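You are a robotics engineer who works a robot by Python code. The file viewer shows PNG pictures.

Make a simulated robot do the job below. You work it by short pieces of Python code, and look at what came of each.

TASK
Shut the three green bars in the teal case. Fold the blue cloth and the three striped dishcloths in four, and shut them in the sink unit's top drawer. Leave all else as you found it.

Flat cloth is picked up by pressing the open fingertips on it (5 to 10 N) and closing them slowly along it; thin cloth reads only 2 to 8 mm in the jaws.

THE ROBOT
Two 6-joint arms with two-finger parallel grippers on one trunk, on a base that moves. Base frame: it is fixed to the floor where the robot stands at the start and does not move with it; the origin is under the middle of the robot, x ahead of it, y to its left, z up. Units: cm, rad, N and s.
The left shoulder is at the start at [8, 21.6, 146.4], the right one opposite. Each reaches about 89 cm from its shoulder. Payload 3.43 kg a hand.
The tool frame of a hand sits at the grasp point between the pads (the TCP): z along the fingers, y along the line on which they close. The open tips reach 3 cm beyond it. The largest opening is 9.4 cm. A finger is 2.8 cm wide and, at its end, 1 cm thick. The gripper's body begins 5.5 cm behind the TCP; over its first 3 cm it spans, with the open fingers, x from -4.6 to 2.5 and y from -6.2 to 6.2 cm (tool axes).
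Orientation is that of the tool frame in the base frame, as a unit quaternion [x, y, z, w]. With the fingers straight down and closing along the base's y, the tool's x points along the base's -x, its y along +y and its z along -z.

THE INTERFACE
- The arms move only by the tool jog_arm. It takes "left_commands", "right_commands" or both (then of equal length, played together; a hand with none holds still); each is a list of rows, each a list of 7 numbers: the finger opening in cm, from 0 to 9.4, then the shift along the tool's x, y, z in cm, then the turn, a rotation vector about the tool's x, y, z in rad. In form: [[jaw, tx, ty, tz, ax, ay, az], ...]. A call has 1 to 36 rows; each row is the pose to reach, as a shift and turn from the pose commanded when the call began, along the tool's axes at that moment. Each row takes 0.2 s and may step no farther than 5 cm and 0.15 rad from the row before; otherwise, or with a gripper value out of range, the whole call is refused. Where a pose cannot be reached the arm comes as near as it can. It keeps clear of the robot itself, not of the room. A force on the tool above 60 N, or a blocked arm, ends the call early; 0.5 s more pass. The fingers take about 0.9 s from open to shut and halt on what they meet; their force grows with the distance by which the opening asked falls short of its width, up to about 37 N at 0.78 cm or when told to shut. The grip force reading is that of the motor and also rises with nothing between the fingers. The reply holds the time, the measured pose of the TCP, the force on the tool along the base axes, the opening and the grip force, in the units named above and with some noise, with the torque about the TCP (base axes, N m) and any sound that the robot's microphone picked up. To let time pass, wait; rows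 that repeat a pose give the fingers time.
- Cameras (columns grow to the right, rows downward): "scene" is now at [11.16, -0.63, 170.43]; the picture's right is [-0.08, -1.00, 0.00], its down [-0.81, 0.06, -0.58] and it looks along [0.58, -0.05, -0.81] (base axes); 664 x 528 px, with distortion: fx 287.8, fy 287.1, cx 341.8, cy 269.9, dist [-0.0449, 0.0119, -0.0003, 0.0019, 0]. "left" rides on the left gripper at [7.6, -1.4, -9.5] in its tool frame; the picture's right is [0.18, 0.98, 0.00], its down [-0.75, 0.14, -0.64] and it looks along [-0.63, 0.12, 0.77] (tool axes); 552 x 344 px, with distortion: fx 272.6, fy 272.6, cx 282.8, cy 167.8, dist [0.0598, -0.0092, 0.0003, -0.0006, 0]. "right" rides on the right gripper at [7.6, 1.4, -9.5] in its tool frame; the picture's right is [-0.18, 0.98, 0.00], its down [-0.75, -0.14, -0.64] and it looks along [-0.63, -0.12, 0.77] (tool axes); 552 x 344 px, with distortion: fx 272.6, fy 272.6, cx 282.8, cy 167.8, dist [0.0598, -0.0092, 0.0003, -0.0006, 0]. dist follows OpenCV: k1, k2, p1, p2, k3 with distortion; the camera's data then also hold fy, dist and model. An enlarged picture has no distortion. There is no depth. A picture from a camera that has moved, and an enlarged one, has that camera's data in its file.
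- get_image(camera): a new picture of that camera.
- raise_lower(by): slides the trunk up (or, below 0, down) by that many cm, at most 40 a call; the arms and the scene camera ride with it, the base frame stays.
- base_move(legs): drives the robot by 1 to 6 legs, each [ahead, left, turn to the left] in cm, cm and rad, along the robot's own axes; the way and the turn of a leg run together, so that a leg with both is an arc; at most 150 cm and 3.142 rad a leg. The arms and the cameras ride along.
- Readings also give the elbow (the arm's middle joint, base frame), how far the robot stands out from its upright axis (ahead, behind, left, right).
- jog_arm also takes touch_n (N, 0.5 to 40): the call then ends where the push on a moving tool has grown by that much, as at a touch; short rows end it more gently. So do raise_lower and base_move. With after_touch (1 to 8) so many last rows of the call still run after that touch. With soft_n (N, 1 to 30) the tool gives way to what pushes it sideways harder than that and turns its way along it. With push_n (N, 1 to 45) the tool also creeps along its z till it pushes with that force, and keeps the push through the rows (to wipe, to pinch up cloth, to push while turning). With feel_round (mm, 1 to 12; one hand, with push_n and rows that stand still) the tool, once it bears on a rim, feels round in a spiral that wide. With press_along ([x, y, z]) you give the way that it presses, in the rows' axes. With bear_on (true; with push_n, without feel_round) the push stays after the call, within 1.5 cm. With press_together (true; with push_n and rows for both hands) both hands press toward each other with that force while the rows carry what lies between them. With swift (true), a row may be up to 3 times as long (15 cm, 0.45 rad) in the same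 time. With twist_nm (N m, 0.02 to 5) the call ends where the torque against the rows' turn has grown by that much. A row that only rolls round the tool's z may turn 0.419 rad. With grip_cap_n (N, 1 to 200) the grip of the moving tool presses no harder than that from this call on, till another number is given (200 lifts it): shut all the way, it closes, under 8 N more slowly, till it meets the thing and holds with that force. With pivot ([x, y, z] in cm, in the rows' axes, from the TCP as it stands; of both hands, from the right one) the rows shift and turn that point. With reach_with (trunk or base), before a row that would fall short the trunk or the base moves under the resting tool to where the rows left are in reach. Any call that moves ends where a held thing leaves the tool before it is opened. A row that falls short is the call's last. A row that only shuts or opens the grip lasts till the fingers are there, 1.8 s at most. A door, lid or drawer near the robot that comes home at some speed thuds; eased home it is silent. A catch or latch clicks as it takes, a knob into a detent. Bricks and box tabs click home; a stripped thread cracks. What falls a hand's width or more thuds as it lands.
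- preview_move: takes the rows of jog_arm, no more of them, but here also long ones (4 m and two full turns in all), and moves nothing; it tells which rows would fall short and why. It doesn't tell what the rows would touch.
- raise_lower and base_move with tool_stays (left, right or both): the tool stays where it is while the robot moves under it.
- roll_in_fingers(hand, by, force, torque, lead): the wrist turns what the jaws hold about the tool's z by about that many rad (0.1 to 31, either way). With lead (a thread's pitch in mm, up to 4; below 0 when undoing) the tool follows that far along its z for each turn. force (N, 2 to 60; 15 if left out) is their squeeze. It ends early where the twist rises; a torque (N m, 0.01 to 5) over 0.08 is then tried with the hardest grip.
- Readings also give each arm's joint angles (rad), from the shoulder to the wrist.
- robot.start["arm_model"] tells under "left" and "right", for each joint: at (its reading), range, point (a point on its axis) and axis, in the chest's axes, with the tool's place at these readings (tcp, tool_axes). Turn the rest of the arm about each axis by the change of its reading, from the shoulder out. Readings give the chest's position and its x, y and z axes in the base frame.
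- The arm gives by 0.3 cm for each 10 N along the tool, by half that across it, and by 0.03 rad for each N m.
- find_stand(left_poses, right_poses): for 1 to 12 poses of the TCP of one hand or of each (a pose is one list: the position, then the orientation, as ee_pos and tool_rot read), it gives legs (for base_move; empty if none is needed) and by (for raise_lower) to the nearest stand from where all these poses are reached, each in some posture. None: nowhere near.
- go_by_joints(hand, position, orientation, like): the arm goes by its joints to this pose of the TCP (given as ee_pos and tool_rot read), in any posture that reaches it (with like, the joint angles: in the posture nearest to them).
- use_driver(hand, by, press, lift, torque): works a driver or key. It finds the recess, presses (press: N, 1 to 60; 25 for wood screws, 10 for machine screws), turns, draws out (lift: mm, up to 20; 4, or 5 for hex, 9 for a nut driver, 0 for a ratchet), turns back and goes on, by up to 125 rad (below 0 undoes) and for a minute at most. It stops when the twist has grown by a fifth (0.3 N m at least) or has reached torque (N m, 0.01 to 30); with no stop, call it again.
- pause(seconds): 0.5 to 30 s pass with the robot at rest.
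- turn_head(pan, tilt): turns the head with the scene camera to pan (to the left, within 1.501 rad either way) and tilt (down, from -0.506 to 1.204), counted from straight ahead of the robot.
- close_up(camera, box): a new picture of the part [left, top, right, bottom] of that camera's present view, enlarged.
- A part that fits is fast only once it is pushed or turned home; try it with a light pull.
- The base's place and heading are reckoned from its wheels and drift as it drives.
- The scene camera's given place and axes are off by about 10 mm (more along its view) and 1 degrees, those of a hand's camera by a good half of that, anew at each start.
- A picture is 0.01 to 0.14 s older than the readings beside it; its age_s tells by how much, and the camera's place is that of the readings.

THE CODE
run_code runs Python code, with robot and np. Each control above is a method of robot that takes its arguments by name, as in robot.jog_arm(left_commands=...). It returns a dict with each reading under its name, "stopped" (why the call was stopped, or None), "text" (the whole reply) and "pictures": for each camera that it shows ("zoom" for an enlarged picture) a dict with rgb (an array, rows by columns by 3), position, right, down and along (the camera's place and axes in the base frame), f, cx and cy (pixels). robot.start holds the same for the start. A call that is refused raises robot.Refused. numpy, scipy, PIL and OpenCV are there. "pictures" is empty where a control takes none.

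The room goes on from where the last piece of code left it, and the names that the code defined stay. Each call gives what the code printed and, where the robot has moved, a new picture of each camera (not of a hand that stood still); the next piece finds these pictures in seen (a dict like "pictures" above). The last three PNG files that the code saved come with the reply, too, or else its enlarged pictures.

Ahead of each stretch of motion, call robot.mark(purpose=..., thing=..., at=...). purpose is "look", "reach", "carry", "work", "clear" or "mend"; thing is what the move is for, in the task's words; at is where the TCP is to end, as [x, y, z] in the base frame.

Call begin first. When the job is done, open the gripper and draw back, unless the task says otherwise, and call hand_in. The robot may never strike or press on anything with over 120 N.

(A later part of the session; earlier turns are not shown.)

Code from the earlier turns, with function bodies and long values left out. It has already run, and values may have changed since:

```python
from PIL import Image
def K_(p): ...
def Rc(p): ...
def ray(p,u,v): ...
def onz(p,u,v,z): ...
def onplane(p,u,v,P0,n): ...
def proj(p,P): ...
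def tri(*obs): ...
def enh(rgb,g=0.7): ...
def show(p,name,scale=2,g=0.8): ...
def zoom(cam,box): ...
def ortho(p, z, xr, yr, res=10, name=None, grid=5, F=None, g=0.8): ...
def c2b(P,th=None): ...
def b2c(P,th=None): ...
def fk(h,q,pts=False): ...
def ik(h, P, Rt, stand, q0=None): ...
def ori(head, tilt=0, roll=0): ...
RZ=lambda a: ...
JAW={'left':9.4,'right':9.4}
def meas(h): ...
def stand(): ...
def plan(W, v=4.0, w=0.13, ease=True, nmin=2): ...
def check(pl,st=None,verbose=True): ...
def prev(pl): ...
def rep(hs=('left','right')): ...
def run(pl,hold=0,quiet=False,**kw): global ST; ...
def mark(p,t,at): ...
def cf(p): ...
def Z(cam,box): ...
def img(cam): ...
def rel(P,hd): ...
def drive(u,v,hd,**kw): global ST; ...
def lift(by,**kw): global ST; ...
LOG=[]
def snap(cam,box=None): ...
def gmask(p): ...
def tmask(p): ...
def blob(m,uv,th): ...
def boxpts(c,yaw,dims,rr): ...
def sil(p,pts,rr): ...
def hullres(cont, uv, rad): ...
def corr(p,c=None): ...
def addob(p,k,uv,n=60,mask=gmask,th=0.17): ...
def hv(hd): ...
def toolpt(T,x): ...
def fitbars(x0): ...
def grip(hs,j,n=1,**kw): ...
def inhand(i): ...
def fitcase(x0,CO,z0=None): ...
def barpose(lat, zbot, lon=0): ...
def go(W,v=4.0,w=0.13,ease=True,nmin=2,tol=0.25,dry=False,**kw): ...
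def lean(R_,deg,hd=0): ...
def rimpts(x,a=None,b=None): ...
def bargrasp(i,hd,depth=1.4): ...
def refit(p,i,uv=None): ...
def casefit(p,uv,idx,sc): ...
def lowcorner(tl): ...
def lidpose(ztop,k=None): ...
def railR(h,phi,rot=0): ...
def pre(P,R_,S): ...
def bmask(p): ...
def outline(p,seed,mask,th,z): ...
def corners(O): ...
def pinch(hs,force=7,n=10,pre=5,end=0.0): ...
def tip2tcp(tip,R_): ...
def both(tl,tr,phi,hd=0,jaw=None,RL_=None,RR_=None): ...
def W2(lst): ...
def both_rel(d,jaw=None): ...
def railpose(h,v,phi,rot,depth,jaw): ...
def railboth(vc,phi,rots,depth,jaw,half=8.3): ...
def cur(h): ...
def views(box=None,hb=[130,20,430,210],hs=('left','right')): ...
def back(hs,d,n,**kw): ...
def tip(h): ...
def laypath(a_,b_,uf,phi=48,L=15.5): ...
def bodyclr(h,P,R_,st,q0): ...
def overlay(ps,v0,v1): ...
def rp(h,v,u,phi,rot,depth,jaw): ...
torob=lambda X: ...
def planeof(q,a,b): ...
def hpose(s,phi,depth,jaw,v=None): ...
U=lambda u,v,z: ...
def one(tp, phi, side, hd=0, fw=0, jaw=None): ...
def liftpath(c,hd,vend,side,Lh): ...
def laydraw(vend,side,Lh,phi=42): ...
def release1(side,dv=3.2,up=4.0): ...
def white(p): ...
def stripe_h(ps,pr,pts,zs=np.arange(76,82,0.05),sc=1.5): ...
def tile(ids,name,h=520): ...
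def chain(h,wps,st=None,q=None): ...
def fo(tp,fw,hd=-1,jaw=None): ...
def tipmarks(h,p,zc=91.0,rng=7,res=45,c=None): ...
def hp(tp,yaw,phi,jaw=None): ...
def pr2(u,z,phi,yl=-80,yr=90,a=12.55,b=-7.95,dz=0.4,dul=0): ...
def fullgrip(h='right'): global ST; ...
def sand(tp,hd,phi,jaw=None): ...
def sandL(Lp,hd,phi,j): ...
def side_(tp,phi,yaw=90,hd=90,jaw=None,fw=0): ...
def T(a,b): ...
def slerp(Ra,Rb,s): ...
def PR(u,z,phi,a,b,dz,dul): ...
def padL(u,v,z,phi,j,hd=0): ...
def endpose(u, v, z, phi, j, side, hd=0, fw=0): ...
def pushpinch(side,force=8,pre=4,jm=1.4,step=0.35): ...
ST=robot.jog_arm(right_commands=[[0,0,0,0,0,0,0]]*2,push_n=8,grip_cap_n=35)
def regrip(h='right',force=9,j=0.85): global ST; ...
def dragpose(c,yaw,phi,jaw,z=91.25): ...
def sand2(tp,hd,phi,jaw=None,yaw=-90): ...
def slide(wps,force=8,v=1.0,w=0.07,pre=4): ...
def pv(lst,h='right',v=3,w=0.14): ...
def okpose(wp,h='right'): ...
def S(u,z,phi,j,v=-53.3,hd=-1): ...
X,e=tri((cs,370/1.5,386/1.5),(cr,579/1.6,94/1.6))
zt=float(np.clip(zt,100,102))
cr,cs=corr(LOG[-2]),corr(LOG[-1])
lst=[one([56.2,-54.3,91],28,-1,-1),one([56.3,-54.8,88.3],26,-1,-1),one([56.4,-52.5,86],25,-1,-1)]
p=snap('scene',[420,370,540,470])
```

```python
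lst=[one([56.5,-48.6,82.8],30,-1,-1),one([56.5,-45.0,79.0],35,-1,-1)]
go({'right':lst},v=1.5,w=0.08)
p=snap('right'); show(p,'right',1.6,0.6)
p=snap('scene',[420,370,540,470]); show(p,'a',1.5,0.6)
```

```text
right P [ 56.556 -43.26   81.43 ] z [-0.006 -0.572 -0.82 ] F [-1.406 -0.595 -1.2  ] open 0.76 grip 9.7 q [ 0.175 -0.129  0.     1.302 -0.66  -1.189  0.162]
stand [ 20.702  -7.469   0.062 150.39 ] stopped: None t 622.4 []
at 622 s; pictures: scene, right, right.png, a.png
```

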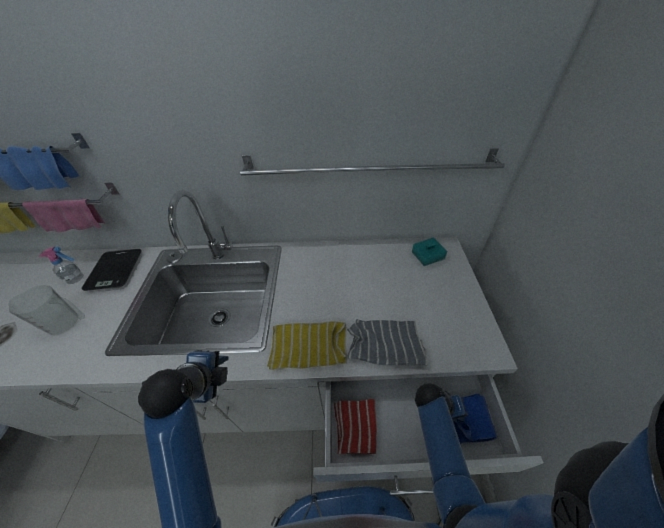

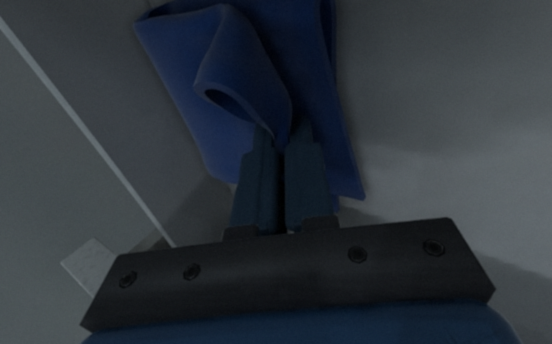

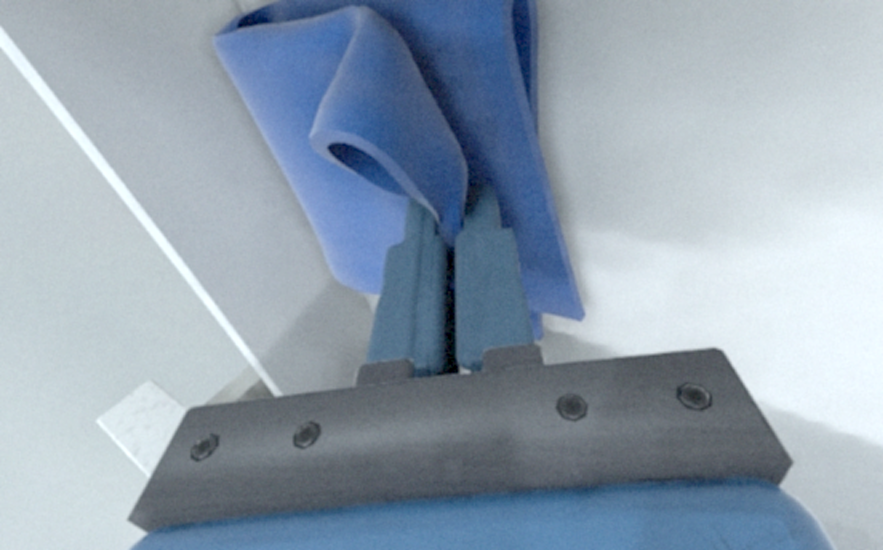

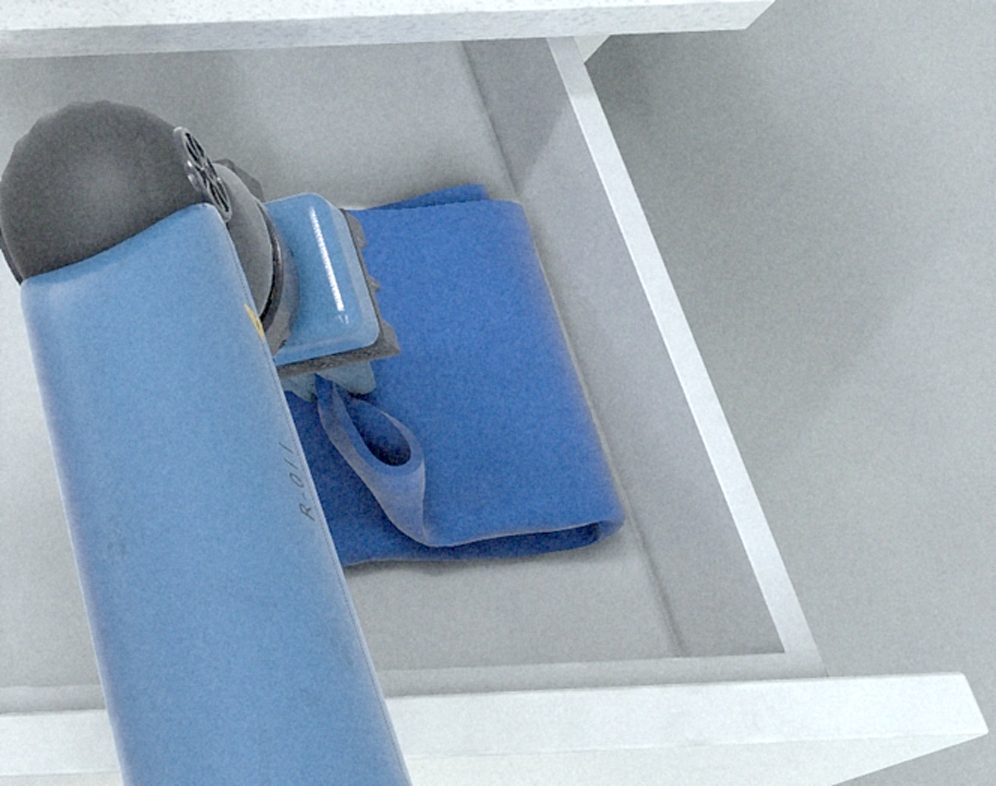

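```python
lst=[one([56.5,-44.9,79.0],52,-1,-1)]
go({'right':lst},v=1.5,w=0.1,dry=True)
go({'right':lst},v=1.5,w=0.1,quiet=True)
p=snap('right'); show(p,'right0',1.4,0.6)
P,R_=cur('right')
mark('clear','blue cloth',[58,-33,93])
go({'right':[(P+[0,0,0.2],None,2.2)]},nmin=2,ease=False,quiet=True)
lst=[(P+[0,3.2,0.6],None,2.4),(P+[0,5.5,3.0],None,2.6),one([57.5,-35,90],30,-1,-1,jaw=4)]
go({'right':lst},v=1.8,w=0.12)
p=snap('right'); show(p,'right',1.6,0.6)
p=snap('scene',[420,370,540,470]); show(p,'a',1.5,0.6)
```

```text
right n 4 err 0.00 row 1 wrist min -1.29 max -1.20 elbow 1.02..1.27 q end [-0.017 -0.034  0.     1.021 -0.955 -1.291  0.528]
right rows 4 ik err 0.00 max dq 0.14 q end [-0.017 -0.034  0.     1.021 -0.955 -1.291  0.528] elbow [ 32.445 -28.308 114.059] arm low over counter None cam low 86.7
every row is in reach
right P [ 57.499 -33.47   92.6  ] z [-0.006 -0.501 -0.865] F [-0.481  1.489 -1.8  ] open 4.05 grip 0.0 q [-0.127 -0.201  0.     1.77  -0.517 -1.669  0.183]
stand [ 20.713  -7.461   0.062 150.39 ] stopped: None t 627.1 []
at 627 s; pictures: scene, right, right0.png, right.png, a.png
```

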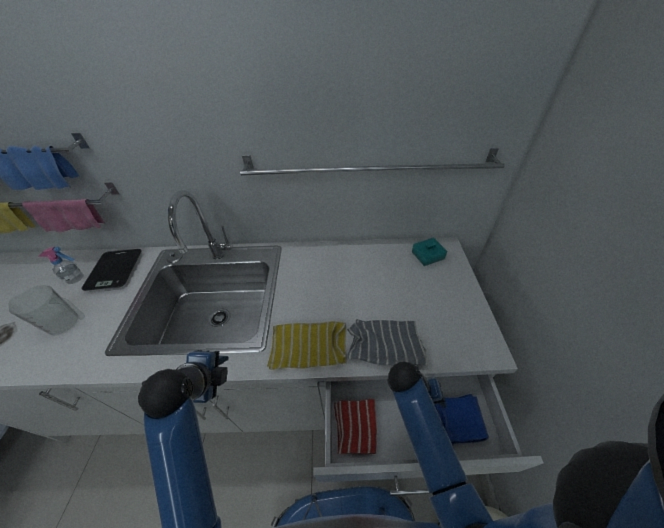

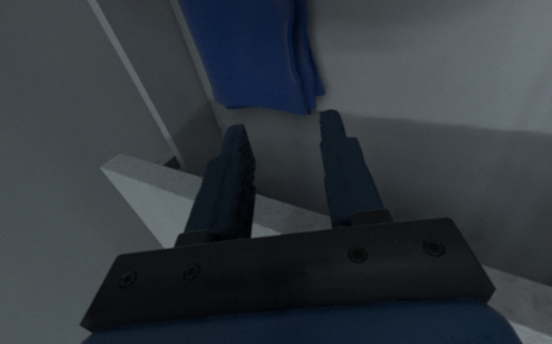

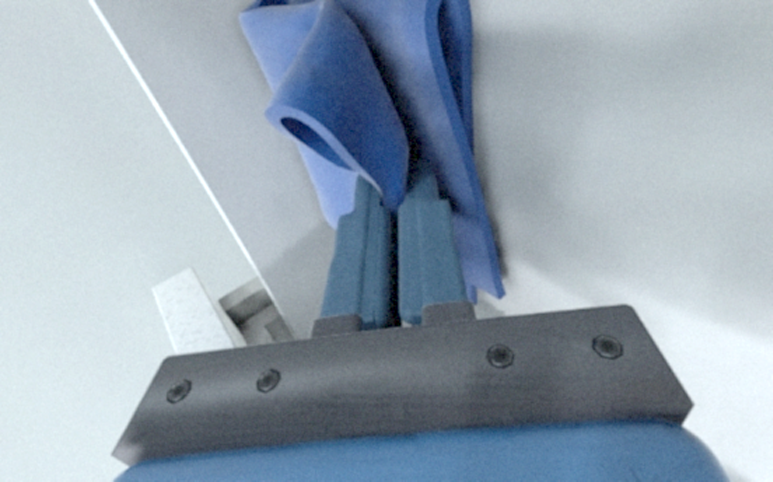

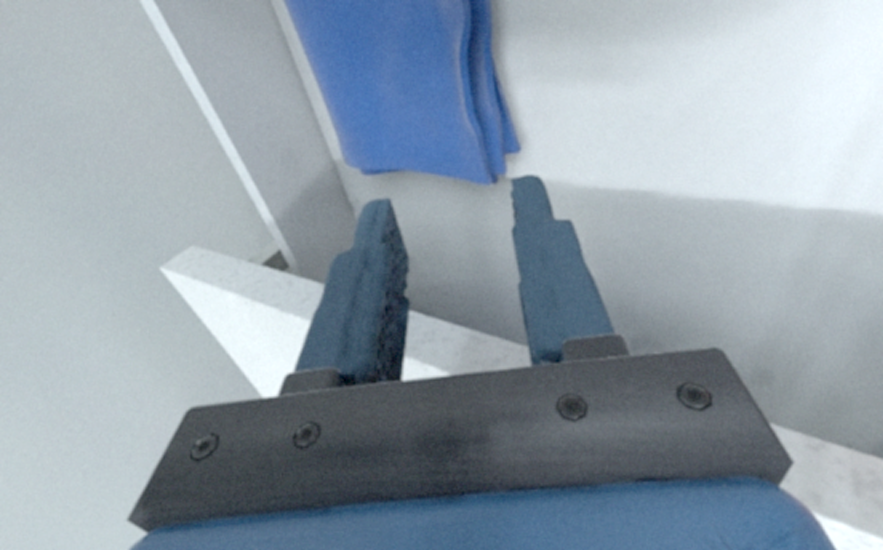

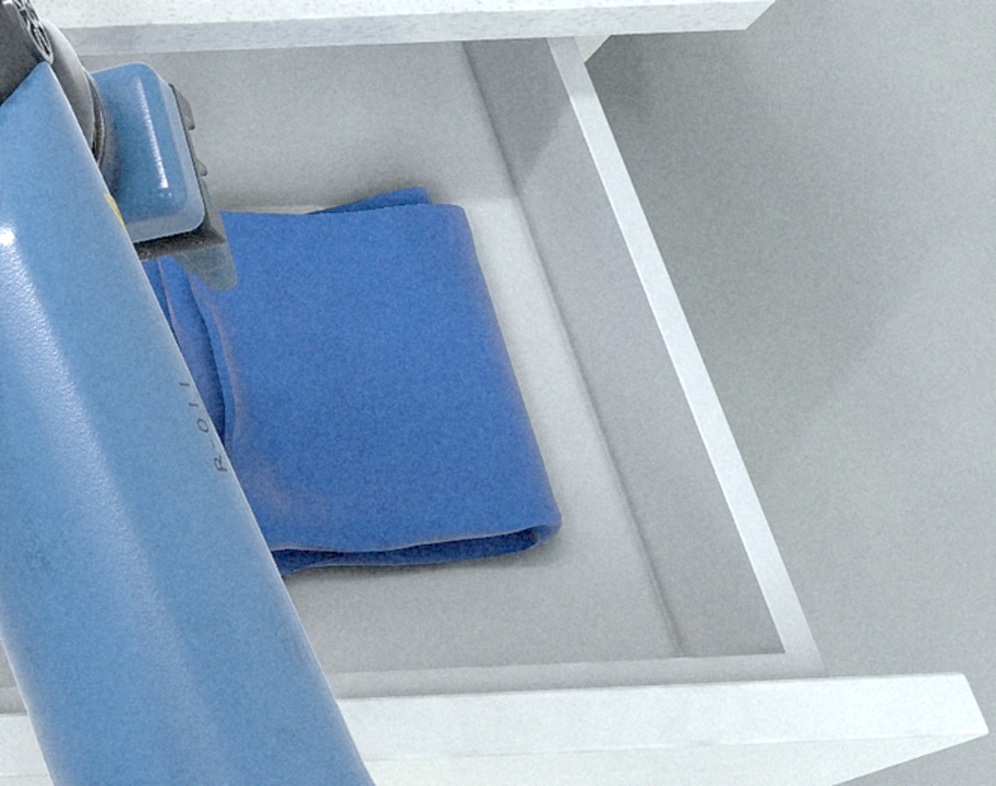

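```python
cs=corr(LOG[-1])
for n,px in dict(NR=(560,525),FR=(465,207),Nmid=(370,552),NL=(280,570),Lmid=(215,350)).items(): print(n,np.round(onz(cs,px[0]/1.5,px[1]/1.5,78),1))
print('front wall',np.round(onz(cs,785/1.5,653/1.5,83.6),1),'panel',np.round(onz(cs,962/1.5,674/1.5,86.5),1))
zb=77.6
W=[dragpose((55,-41),-1,0,6,z=85),dragpose((53.3,-46.3),-1,0,6,z=81),dragpose((53.3,-46.3),-1,0,6,z=zb)]
L=[dragpose((57,-46.3),-1,9,6,z=zb),dragpose((60.5,-46.3),-1,19,6,z=zb),dragpose((64,-46.3),-1,30,6,z=zb),dragpose((67.2,-46.3),-1,40,6,z=zb)]
go({'right':W+L},v=2.5,dry=True)
```

```text
NR [ 50.4 -52.4  78. ]
FR [ 62.6 -53.3  78. ]
Nmid [ 49.9 -44.5  78. ]
NL [ 49.5 -40.7  78. ]
Lmid [ 57.5 -40.6  78. ]
front wall [ 44.9 -56.3  83.6] panel [ 43.5 -60.7  86.5]
right n 19 err 0.00 row 16 wrist min -1.65 max -0.64 elbow 1.17..1.82 q end [ 0.733 -0.06   0.     1.165  0.71  -0.644 -1.133]
right rows 19 ik err 0.00 max dq 0.16 q end [ 0.733 -0.06   0.     1.165  0.71  -0.644 -1.133] elbow [ 31.187 -29.433 114.007] arm low over counter None cam low 83.1
every row is in reach
at 627 s; pictures: scene
```

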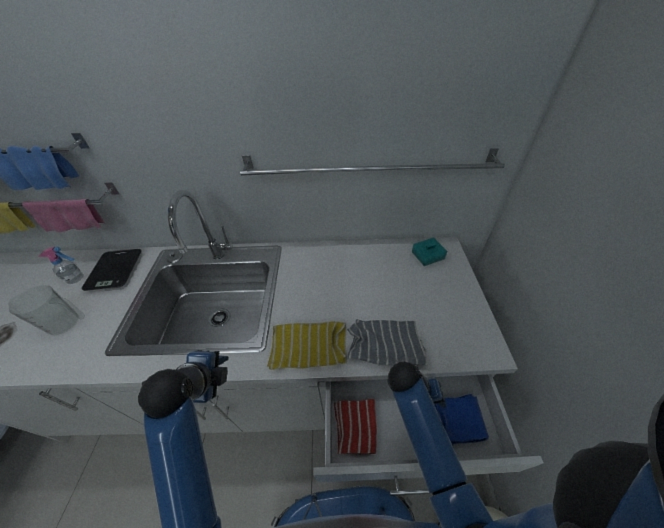

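```python
W=[dragpose((55,-42),-1,-2,6,z=86),dragpose((53.1,-46.3),-1,-3,6,z=82),dragpose((53.1,-46.3),-1,-3,6,z=78.0)]
mark('reach','blue cloth',W[-1][0])
go({'right':W},v=2.2)
zb=78.0
L=[dragpose((57,-46.3),-1,8,6,z=zb),dragpose((60.5,-46.3),-1,19,6,z=zb),dragpose((64,-46.3),-1,30,6,z=zb),dragpose((66.9,-46.3),-1,39,6,z=zb)]
mark('carry','blue cloth',L[-1][0])
slide(L,force=5,v=1.1,w=0.07,pre=4)
print(tip('right'))
p=snap('right'); show(p,'right',1.6,0.6)
p=snap('scene',[400,350,540,480]); show(p,'a',1.5,0.6)
```

```text
right P [ 53.271 -46.371  81.25 ] z [-0.046 -0.002 -0.999] F [-1.438  0.522  3.7  ] open 6.03 grip 0.2 q [ 0.696 -0.086  0.     1.377 -0.03  -1.33  -0.614]
stand [ 20.64   -7.409   0.062 150.4  ] stopped: None t 629.9 []
17
right P [ 64.088 -46.277  82.61 ] z [ 0.625 -0.014 -0.78 ] F [-4.384  3.095  1.6  ] open 6.05 grip 0.0 q [ 0.75  -0.115  0.     1.302  0.623 -0.724 -1.045]
stand [ 20.704  -7.459   0.062 150.39 ] stopped: None t 633.7 []
[ 65.964 -46.32   80.269]
at 634 s; pictures: scene, right, right.png, a.png
```

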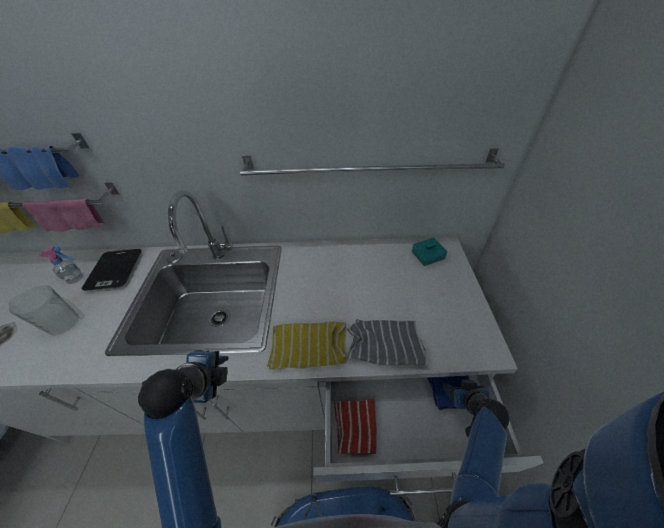

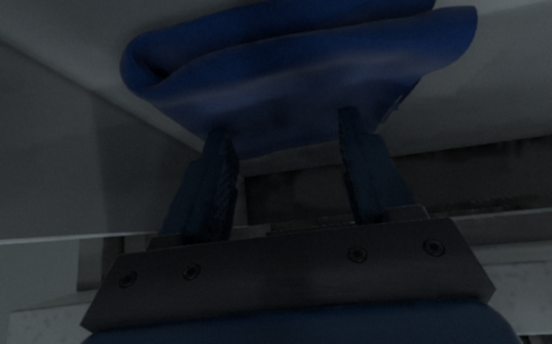

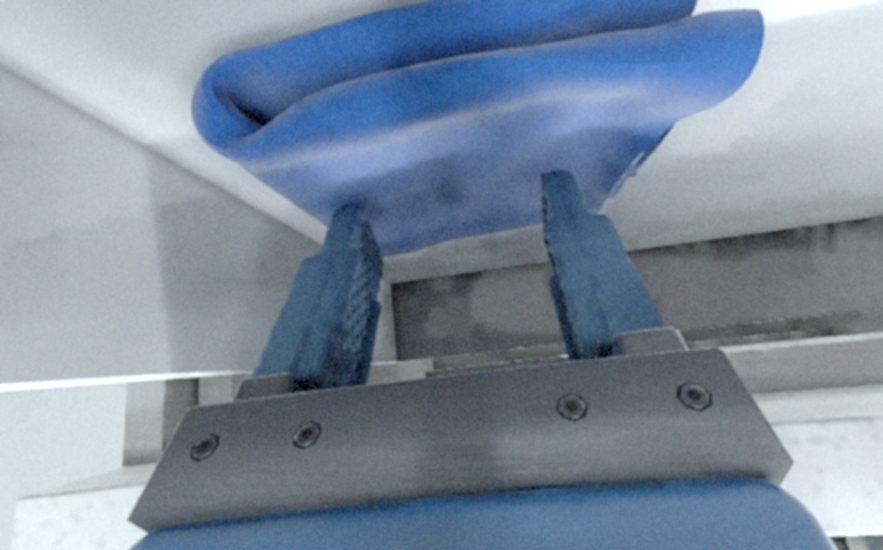

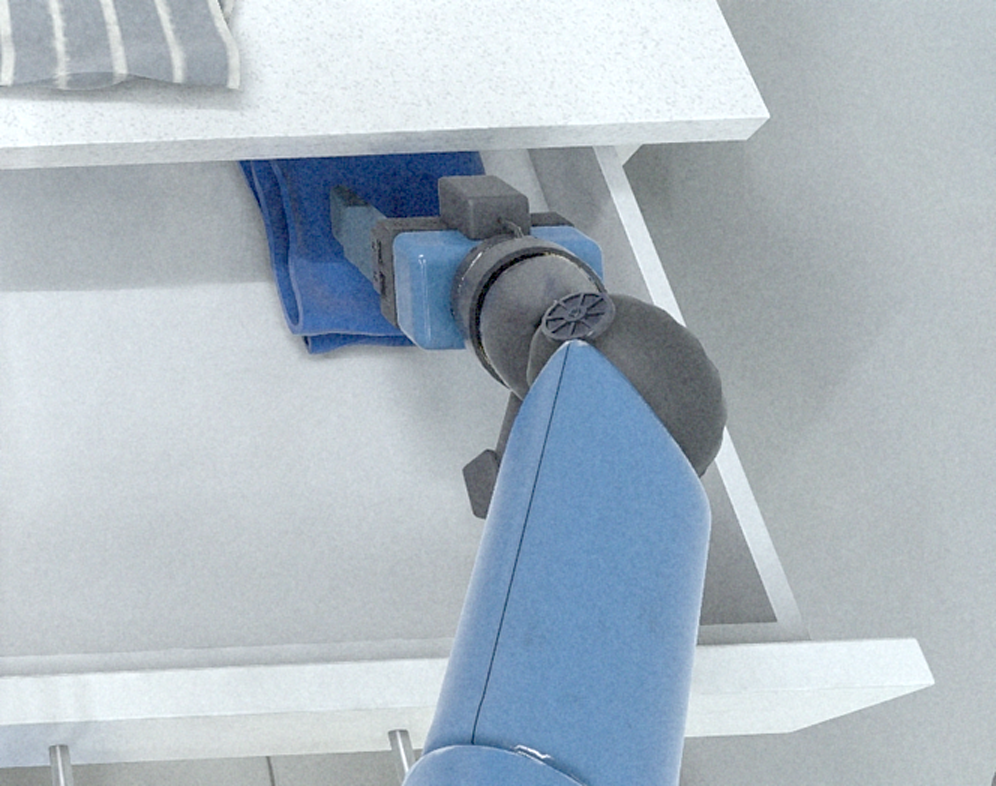

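```python
cs=corr(LOG[-1]); cr=corr(LOG[-2])
print(np.round(onz(cs,310/1.5,352/1.5,77),1),np.round(onz(cs,400/1.5,345/1.5,77),1),np.round(onz(cs,300/1.5,334/1.5,78.5),1),'wall',np.round(onz(cs,775/1.5,623/1.5,83.6),1))
print([np.round(onz(cr,x/1.6,y/1.6,77),1) for x,y in [(220,60),(420,3)]])
W=[dragpose((63.3,-46.3),-1,32,6,z=80.2),dragpose((62.6,-46.3),-1,28,6,z=79.4),dragpose((62.6,-46.3),-1,28,6,z=78.15)]
go({'right':W},v=1.2)
L=[dragpose((64.5,-46.3),-1,33,6,z=78.1),dragpose((66.6,-46.3),-1,40,6,z=78.1)]
go({'right':L},v=1.0,w=0.07)
print(tip('right'))
p=snap('right'); show(p,'right',1.6,0.6)
p=snap('scene',[400,350,540,480]); show(p,'a',1.5,0.6)
```

```text
[ 59.7 -40.   77. ] [ 59.8 -45.1  77. ] [ 60.2 -39.2  78.5] wall [ 44.9 -56.2  83.6]
[array([ 60.1, -51.2,  77. ]), array([ 59.7, -45.9,  77. ])]
right P [ 61.26  -46.251  81.54 ] z [ 0.468 -0.003 -0.884] F [-3.295  1.614  3.6  ] open 5.06 grip 0.6 q [ 0.747 -0.119  0.     1.342  0.394 -0.873 -0.871]
stand [ 20.712  -7.471   0.062 150.39 ] stopped: None t 635.5 []
right P [ 64.634 -46.279  81.35 ] z [ 0.642 -0.009 -0.766] F [-4.681  3.14   2.8  ] open 5.98 grip 0.1 q [ 0.749 -0.084  0.     1.213  0.7   -0.674 -1.127]
stand [ 20.665  -7.443   0.062 150.39 ] stopped: None t 636.9 []
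[ 66.6   -46.3    78.936]
at 637 s; pictures: scene, right, right.png, a.png
```

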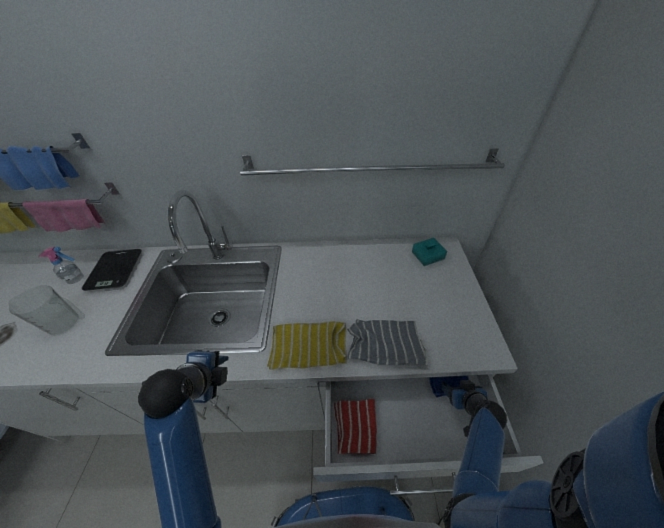

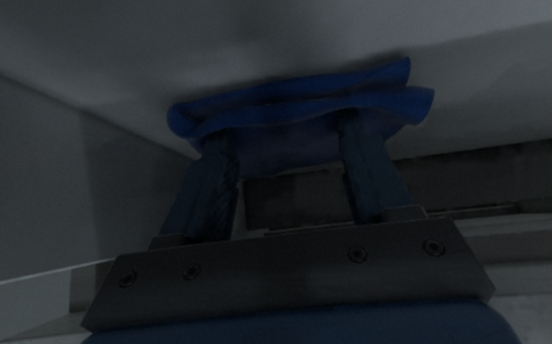

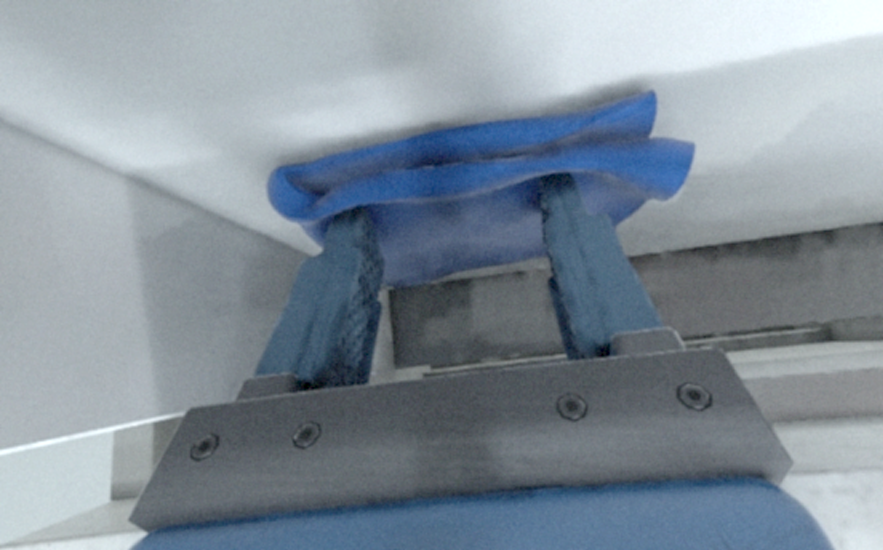

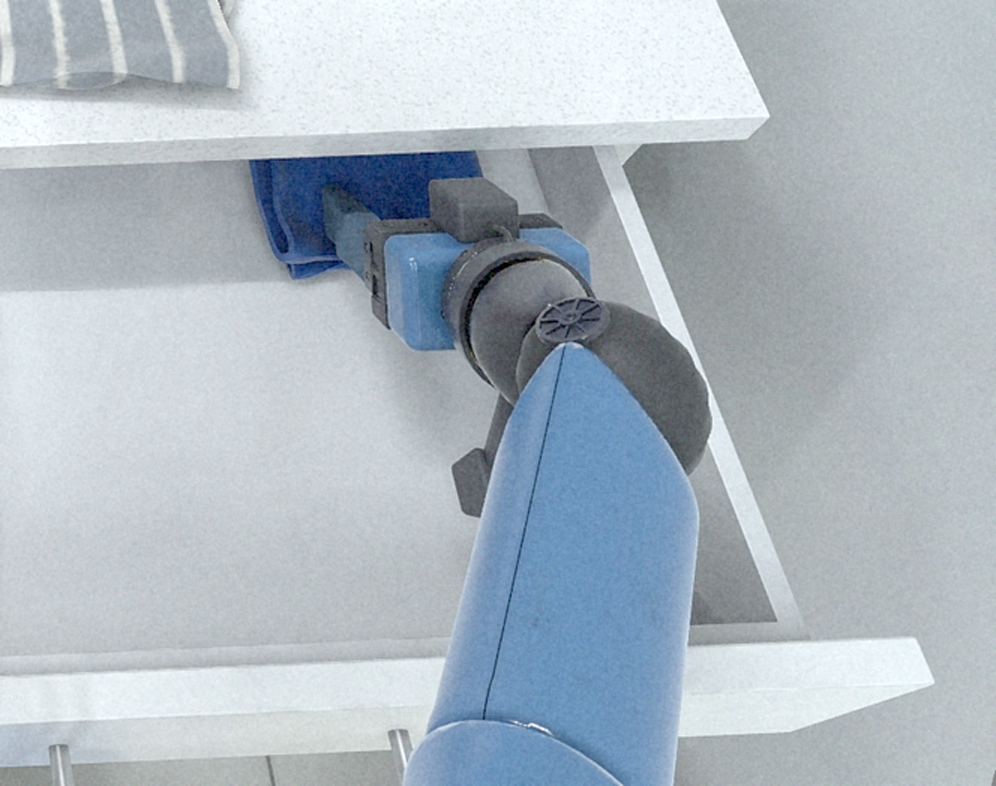

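```python
p=snap('scene',[335,305,440,380]); 
im=ortho(corr(p),91.2,(64,90),(-40,-6),res=32,name='a',grid=2)
p=snap('scene',[340,312,385,368]); show(p,'b',1.6)
p=snap('left',[230,180,310,240]); show(p,'left',1.7)
```

```text
at 637 s; pictures: a.png, b.png, left.png
```

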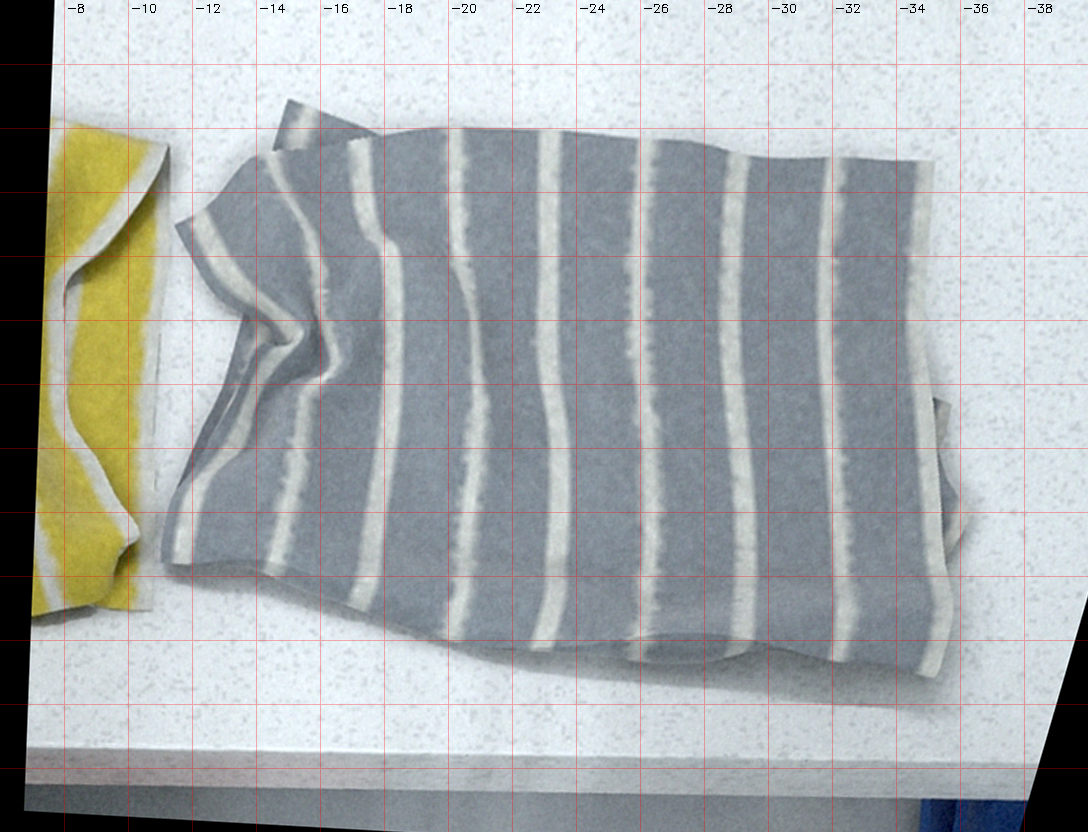

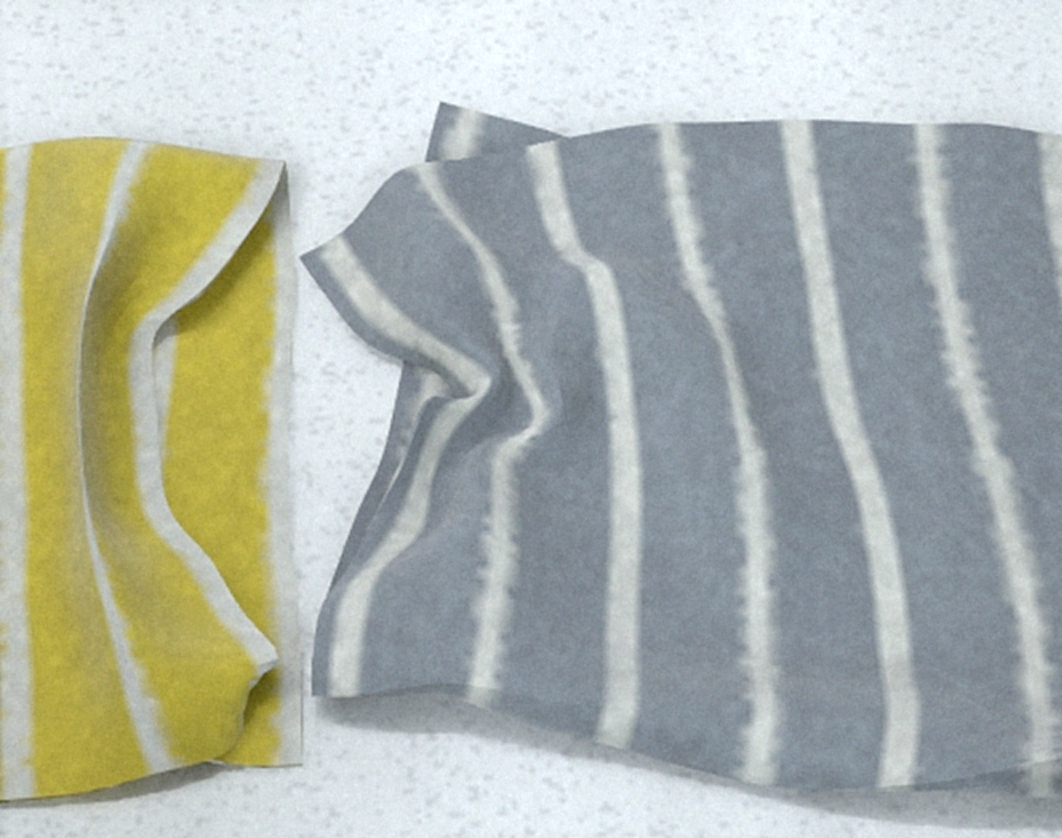

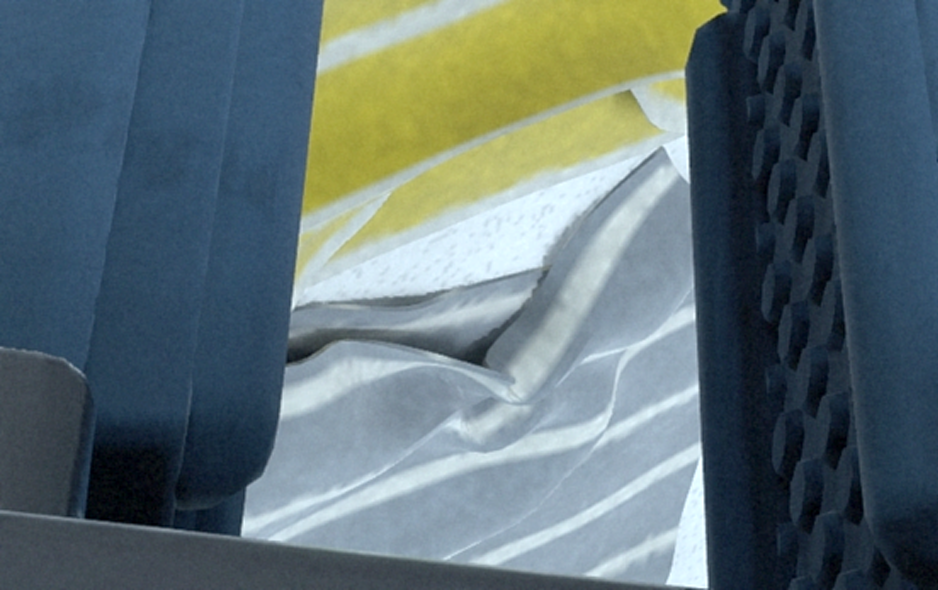

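```python
mark('clear','blue cloth',[59,-45,92])
W=[dragpose((63.5,-46.3),-1,33,6,z=81.5),dragpose((61,-45),0,22,5,z=88)]
W2_=[hp([64,-41.5,96.5],25,20,4),hp([75,-36,98],65,12,3.4),hp([82.3,-33.6,95],88,2,3.4),hp([82.75,-33.6,91.7],89,0,3.4)]
go({'right':W+W2_},v=3.0,w=0.13,dry=True)
mark('reach','grey striped dishcloth',W2_[-1][0])
go({'right':W+W2_},v=3.0,w=0.13)
p=snap('right',[170,20,400,200]); show(p,'right',1.6)
Image.fromarray(tipmarks('right',p,91.1,rng=6,res=50,c=tip('right')[:2])).save('b.png')
p=snap('scene',[400,350,540,480]); show(p,'a',1.3,0.6)
```

```text
right n 22 err 0.00 row 19 wrist min -1.67 max -0.70 elbow 0.97..2.00 q end [ 0.159  0.534  0.     0.967 -0.    -1.501 -1.65 ]
right rows 22 ik err 0.00 max dq 0.16 q end [ 0.159  0.534  0.     0.967 -0.    -1.501 -1.65 ] elbow [ 51.489 -30.566 121.099] arm low over counter 115.2 cam low 84.3
every row is in reach
right P [ 82.825 -33.622  94.81 ] z [-0.001  0.007 -1.   ] F [-1.075  1.58  -0.6  ] open 3.38 grip 0.0 q [ 0.162  0.532  0.     0.974  0.007 -1.508 -1.653]
stand [ 20.743  -7.465   0.062 150.39 ] stopped: None t 641.7 []
at 642 s; pictures: scene, right, right.png, b.png, a.png
```

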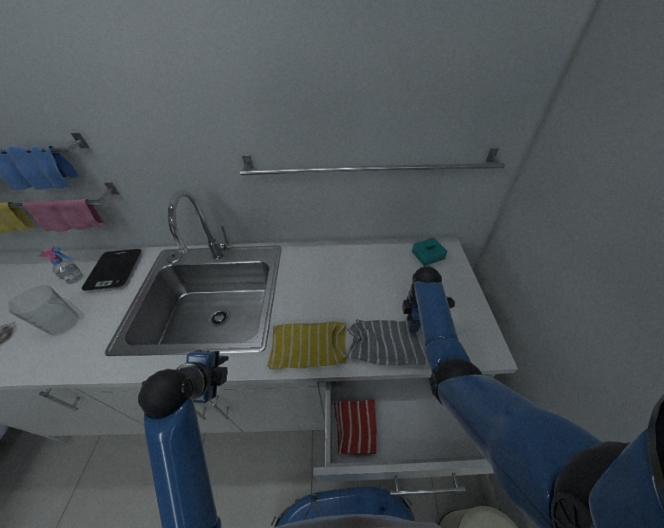

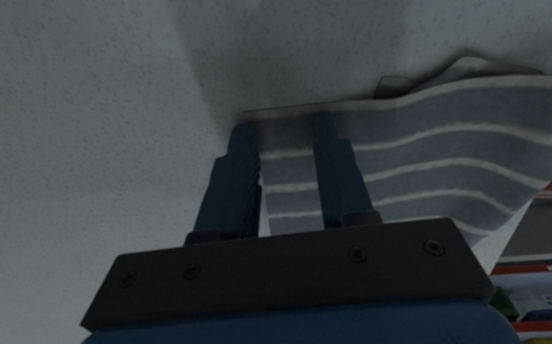

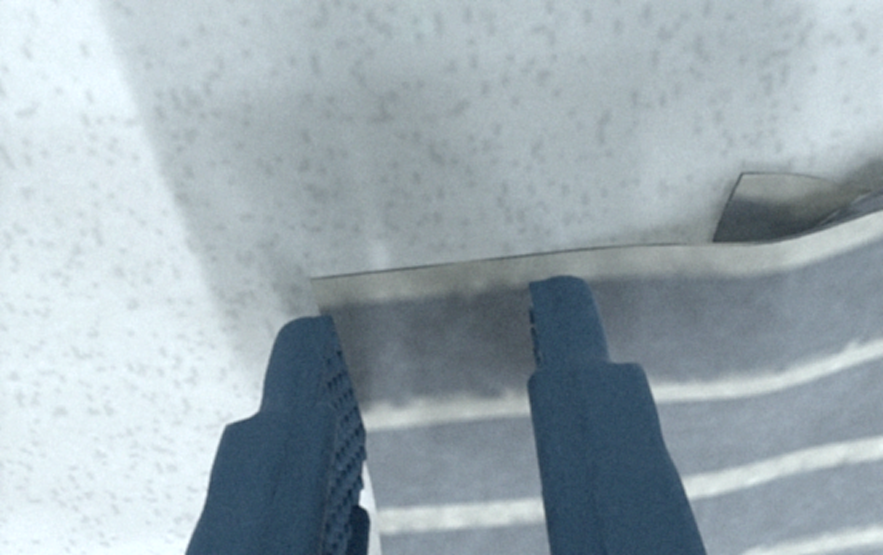

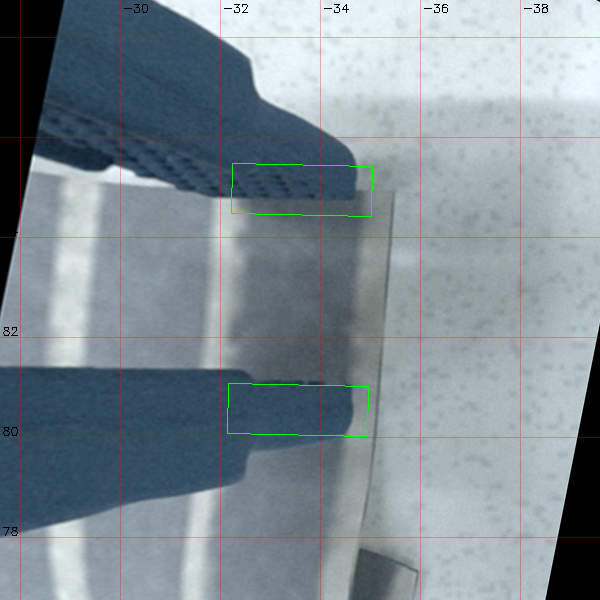

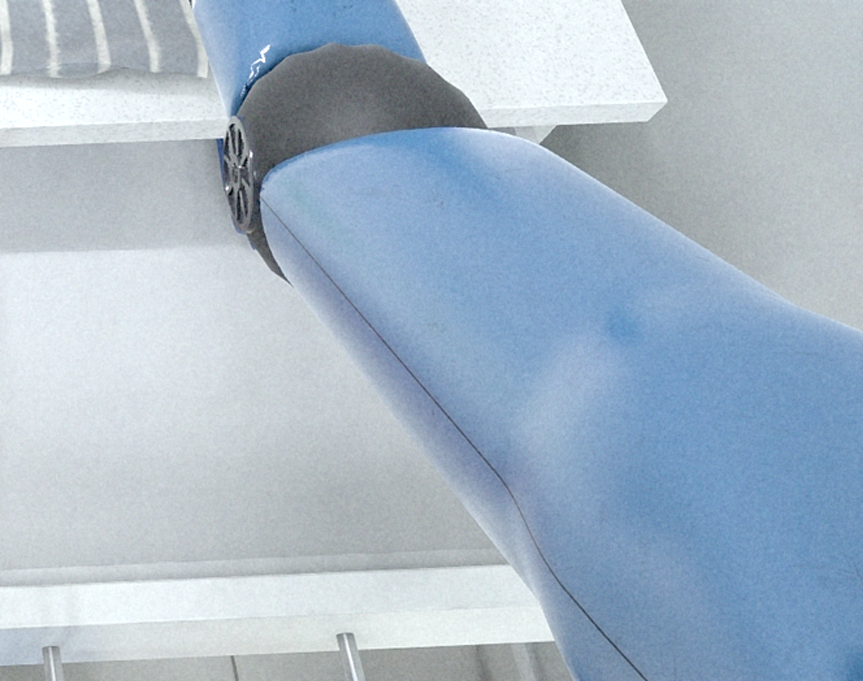

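```python
def pinch2(h,force=9,pre=4,jm=1.4,step=0.35):
    P,R_=cur(h); j0=JAW[h]; n=int((j0-jm)/step+1e-6)
    js=[j0]*pre+list(np.linspace(j0,jm,n+1)[1:])+[0]
    run({h:dict(rows=np.array([[j,0,0,0,0,0,0] for j in js],float),P=[P],R=[R_])},push_n=force)
    if ST[h+'_finger_force']<12: regrip(h,force)
go({'right':[hp([82.5,-33.85,91.2],89,0,3.4)]},v=0.6,quiet=True)
pinch2('right')
p=snap('right',[170,20,400,200]); show(p,'right0',1.4)
assert ST['right_opening']>0.06
mark('work','grey striped dishcloth',[82.8,-39,96])
go({'right':[hp([82.6,-35.3,92.6],89,2),hp([82.8,-39.3,92.8],89,4)]},v=1.4)
p=snap('right'); show(p,'right',1.6)
p=snap('scene',[335,305,440,380]); im=ortho(corr(p),91.2,(64,92),(-42,-8),res=30,name='a',grid=2)
```

```text
right P [ 82.542 -33.821  94.22 ] z [-0.004  0.005 -1.   ] F [-3.445  0.625 10.4  ] open 0.0 grip 28.2 q [ 0.164  0.534  0.     0.949  0.005 -1.489 -1.658]
stand [ 20.588  -7.421   0.062 150.4  ] stopped: None t 645.7 []
Traceback (most recent call last):
  File "code239", line 9, in <module>
    assert ST['right_opening']>0.06
           ^^^^^^^^^^^^^^^^^^^^^^^^
AssertionError
at 646 s; pictures: scene, right, right0.png
```

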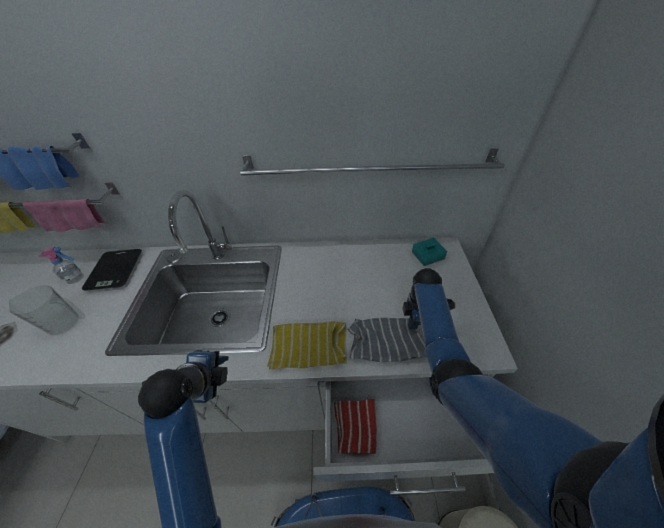

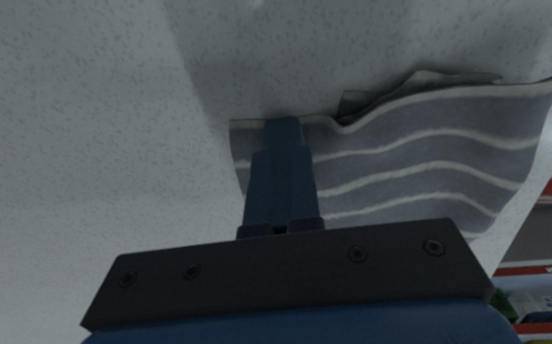

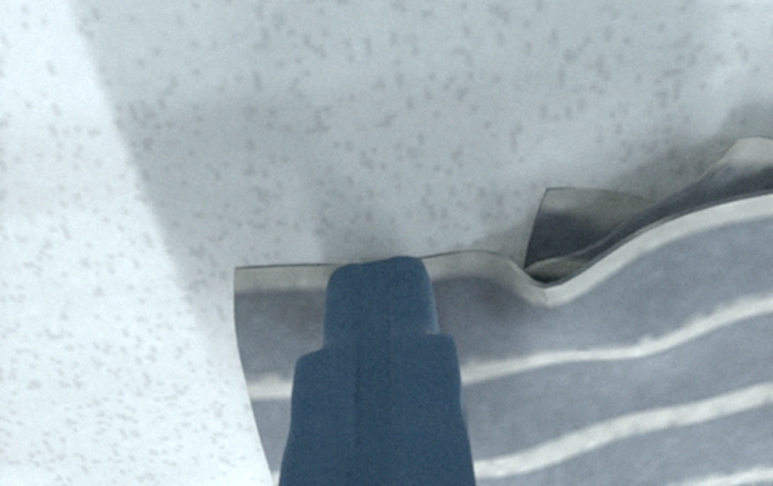

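```python
import linecache,re
ks=sorted([k for k in linecache.cache if re.fullmatch(r'code\d+',k)],key=lambda s:int(s[4:]))
print(len(ks),ks[:3],ks[-3:])
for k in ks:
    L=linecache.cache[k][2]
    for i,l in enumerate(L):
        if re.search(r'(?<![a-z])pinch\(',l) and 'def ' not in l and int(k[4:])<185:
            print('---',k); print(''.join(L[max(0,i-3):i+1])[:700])
```

```text
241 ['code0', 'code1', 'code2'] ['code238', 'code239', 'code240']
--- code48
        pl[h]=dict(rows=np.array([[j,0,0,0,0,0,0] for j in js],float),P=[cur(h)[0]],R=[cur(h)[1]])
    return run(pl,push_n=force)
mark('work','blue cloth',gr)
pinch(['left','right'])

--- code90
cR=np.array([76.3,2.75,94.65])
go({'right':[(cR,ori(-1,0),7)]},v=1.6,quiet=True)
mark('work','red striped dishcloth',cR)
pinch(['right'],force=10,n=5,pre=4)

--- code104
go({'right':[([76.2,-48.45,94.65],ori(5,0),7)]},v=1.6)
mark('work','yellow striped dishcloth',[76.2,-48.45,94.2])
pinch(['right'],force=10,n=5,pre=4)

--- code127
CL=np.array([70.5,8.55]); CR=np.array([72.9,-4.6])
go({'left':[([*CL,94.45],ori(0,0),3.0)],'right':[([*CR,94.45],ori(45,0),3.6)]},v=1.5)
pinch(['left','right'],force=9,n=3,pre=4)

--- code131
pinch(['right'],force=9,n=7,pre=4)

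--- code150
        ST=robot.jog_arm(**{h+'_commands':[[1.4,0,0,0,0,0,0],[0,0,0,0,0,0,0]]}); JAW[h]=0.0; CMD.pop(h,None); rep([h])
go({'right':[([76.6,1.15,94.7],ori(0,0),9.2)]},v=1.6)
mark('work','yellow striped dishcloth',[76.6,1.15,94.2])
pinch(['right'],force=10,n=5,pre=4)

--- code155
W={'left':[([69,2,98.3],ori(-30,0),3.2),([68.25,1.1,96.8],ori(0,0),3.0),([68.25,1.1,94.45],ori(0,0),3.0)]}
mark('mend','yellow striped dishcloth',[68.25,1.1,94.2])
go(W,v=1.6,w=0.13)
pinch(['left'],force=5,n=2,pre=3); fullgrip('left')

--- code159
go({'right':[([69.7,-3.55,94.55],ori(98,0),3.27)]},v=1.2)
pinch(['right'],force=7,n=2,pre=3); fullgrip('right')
at 646 s; pictures: none, as the robot has not moved
```

```python
p=snap('scene',[335,305,440,380]); im=ortho(corr(p),91.2,(64,92),(-40,-6),res=30,name='a',grid=2)
p=snap('right'); im=ortho(corr(p),91.2,(64,92),(-42,-16),res=30,name='b',grid=2)
```

```text
at 646 s; pictures: a.png, b.png
```

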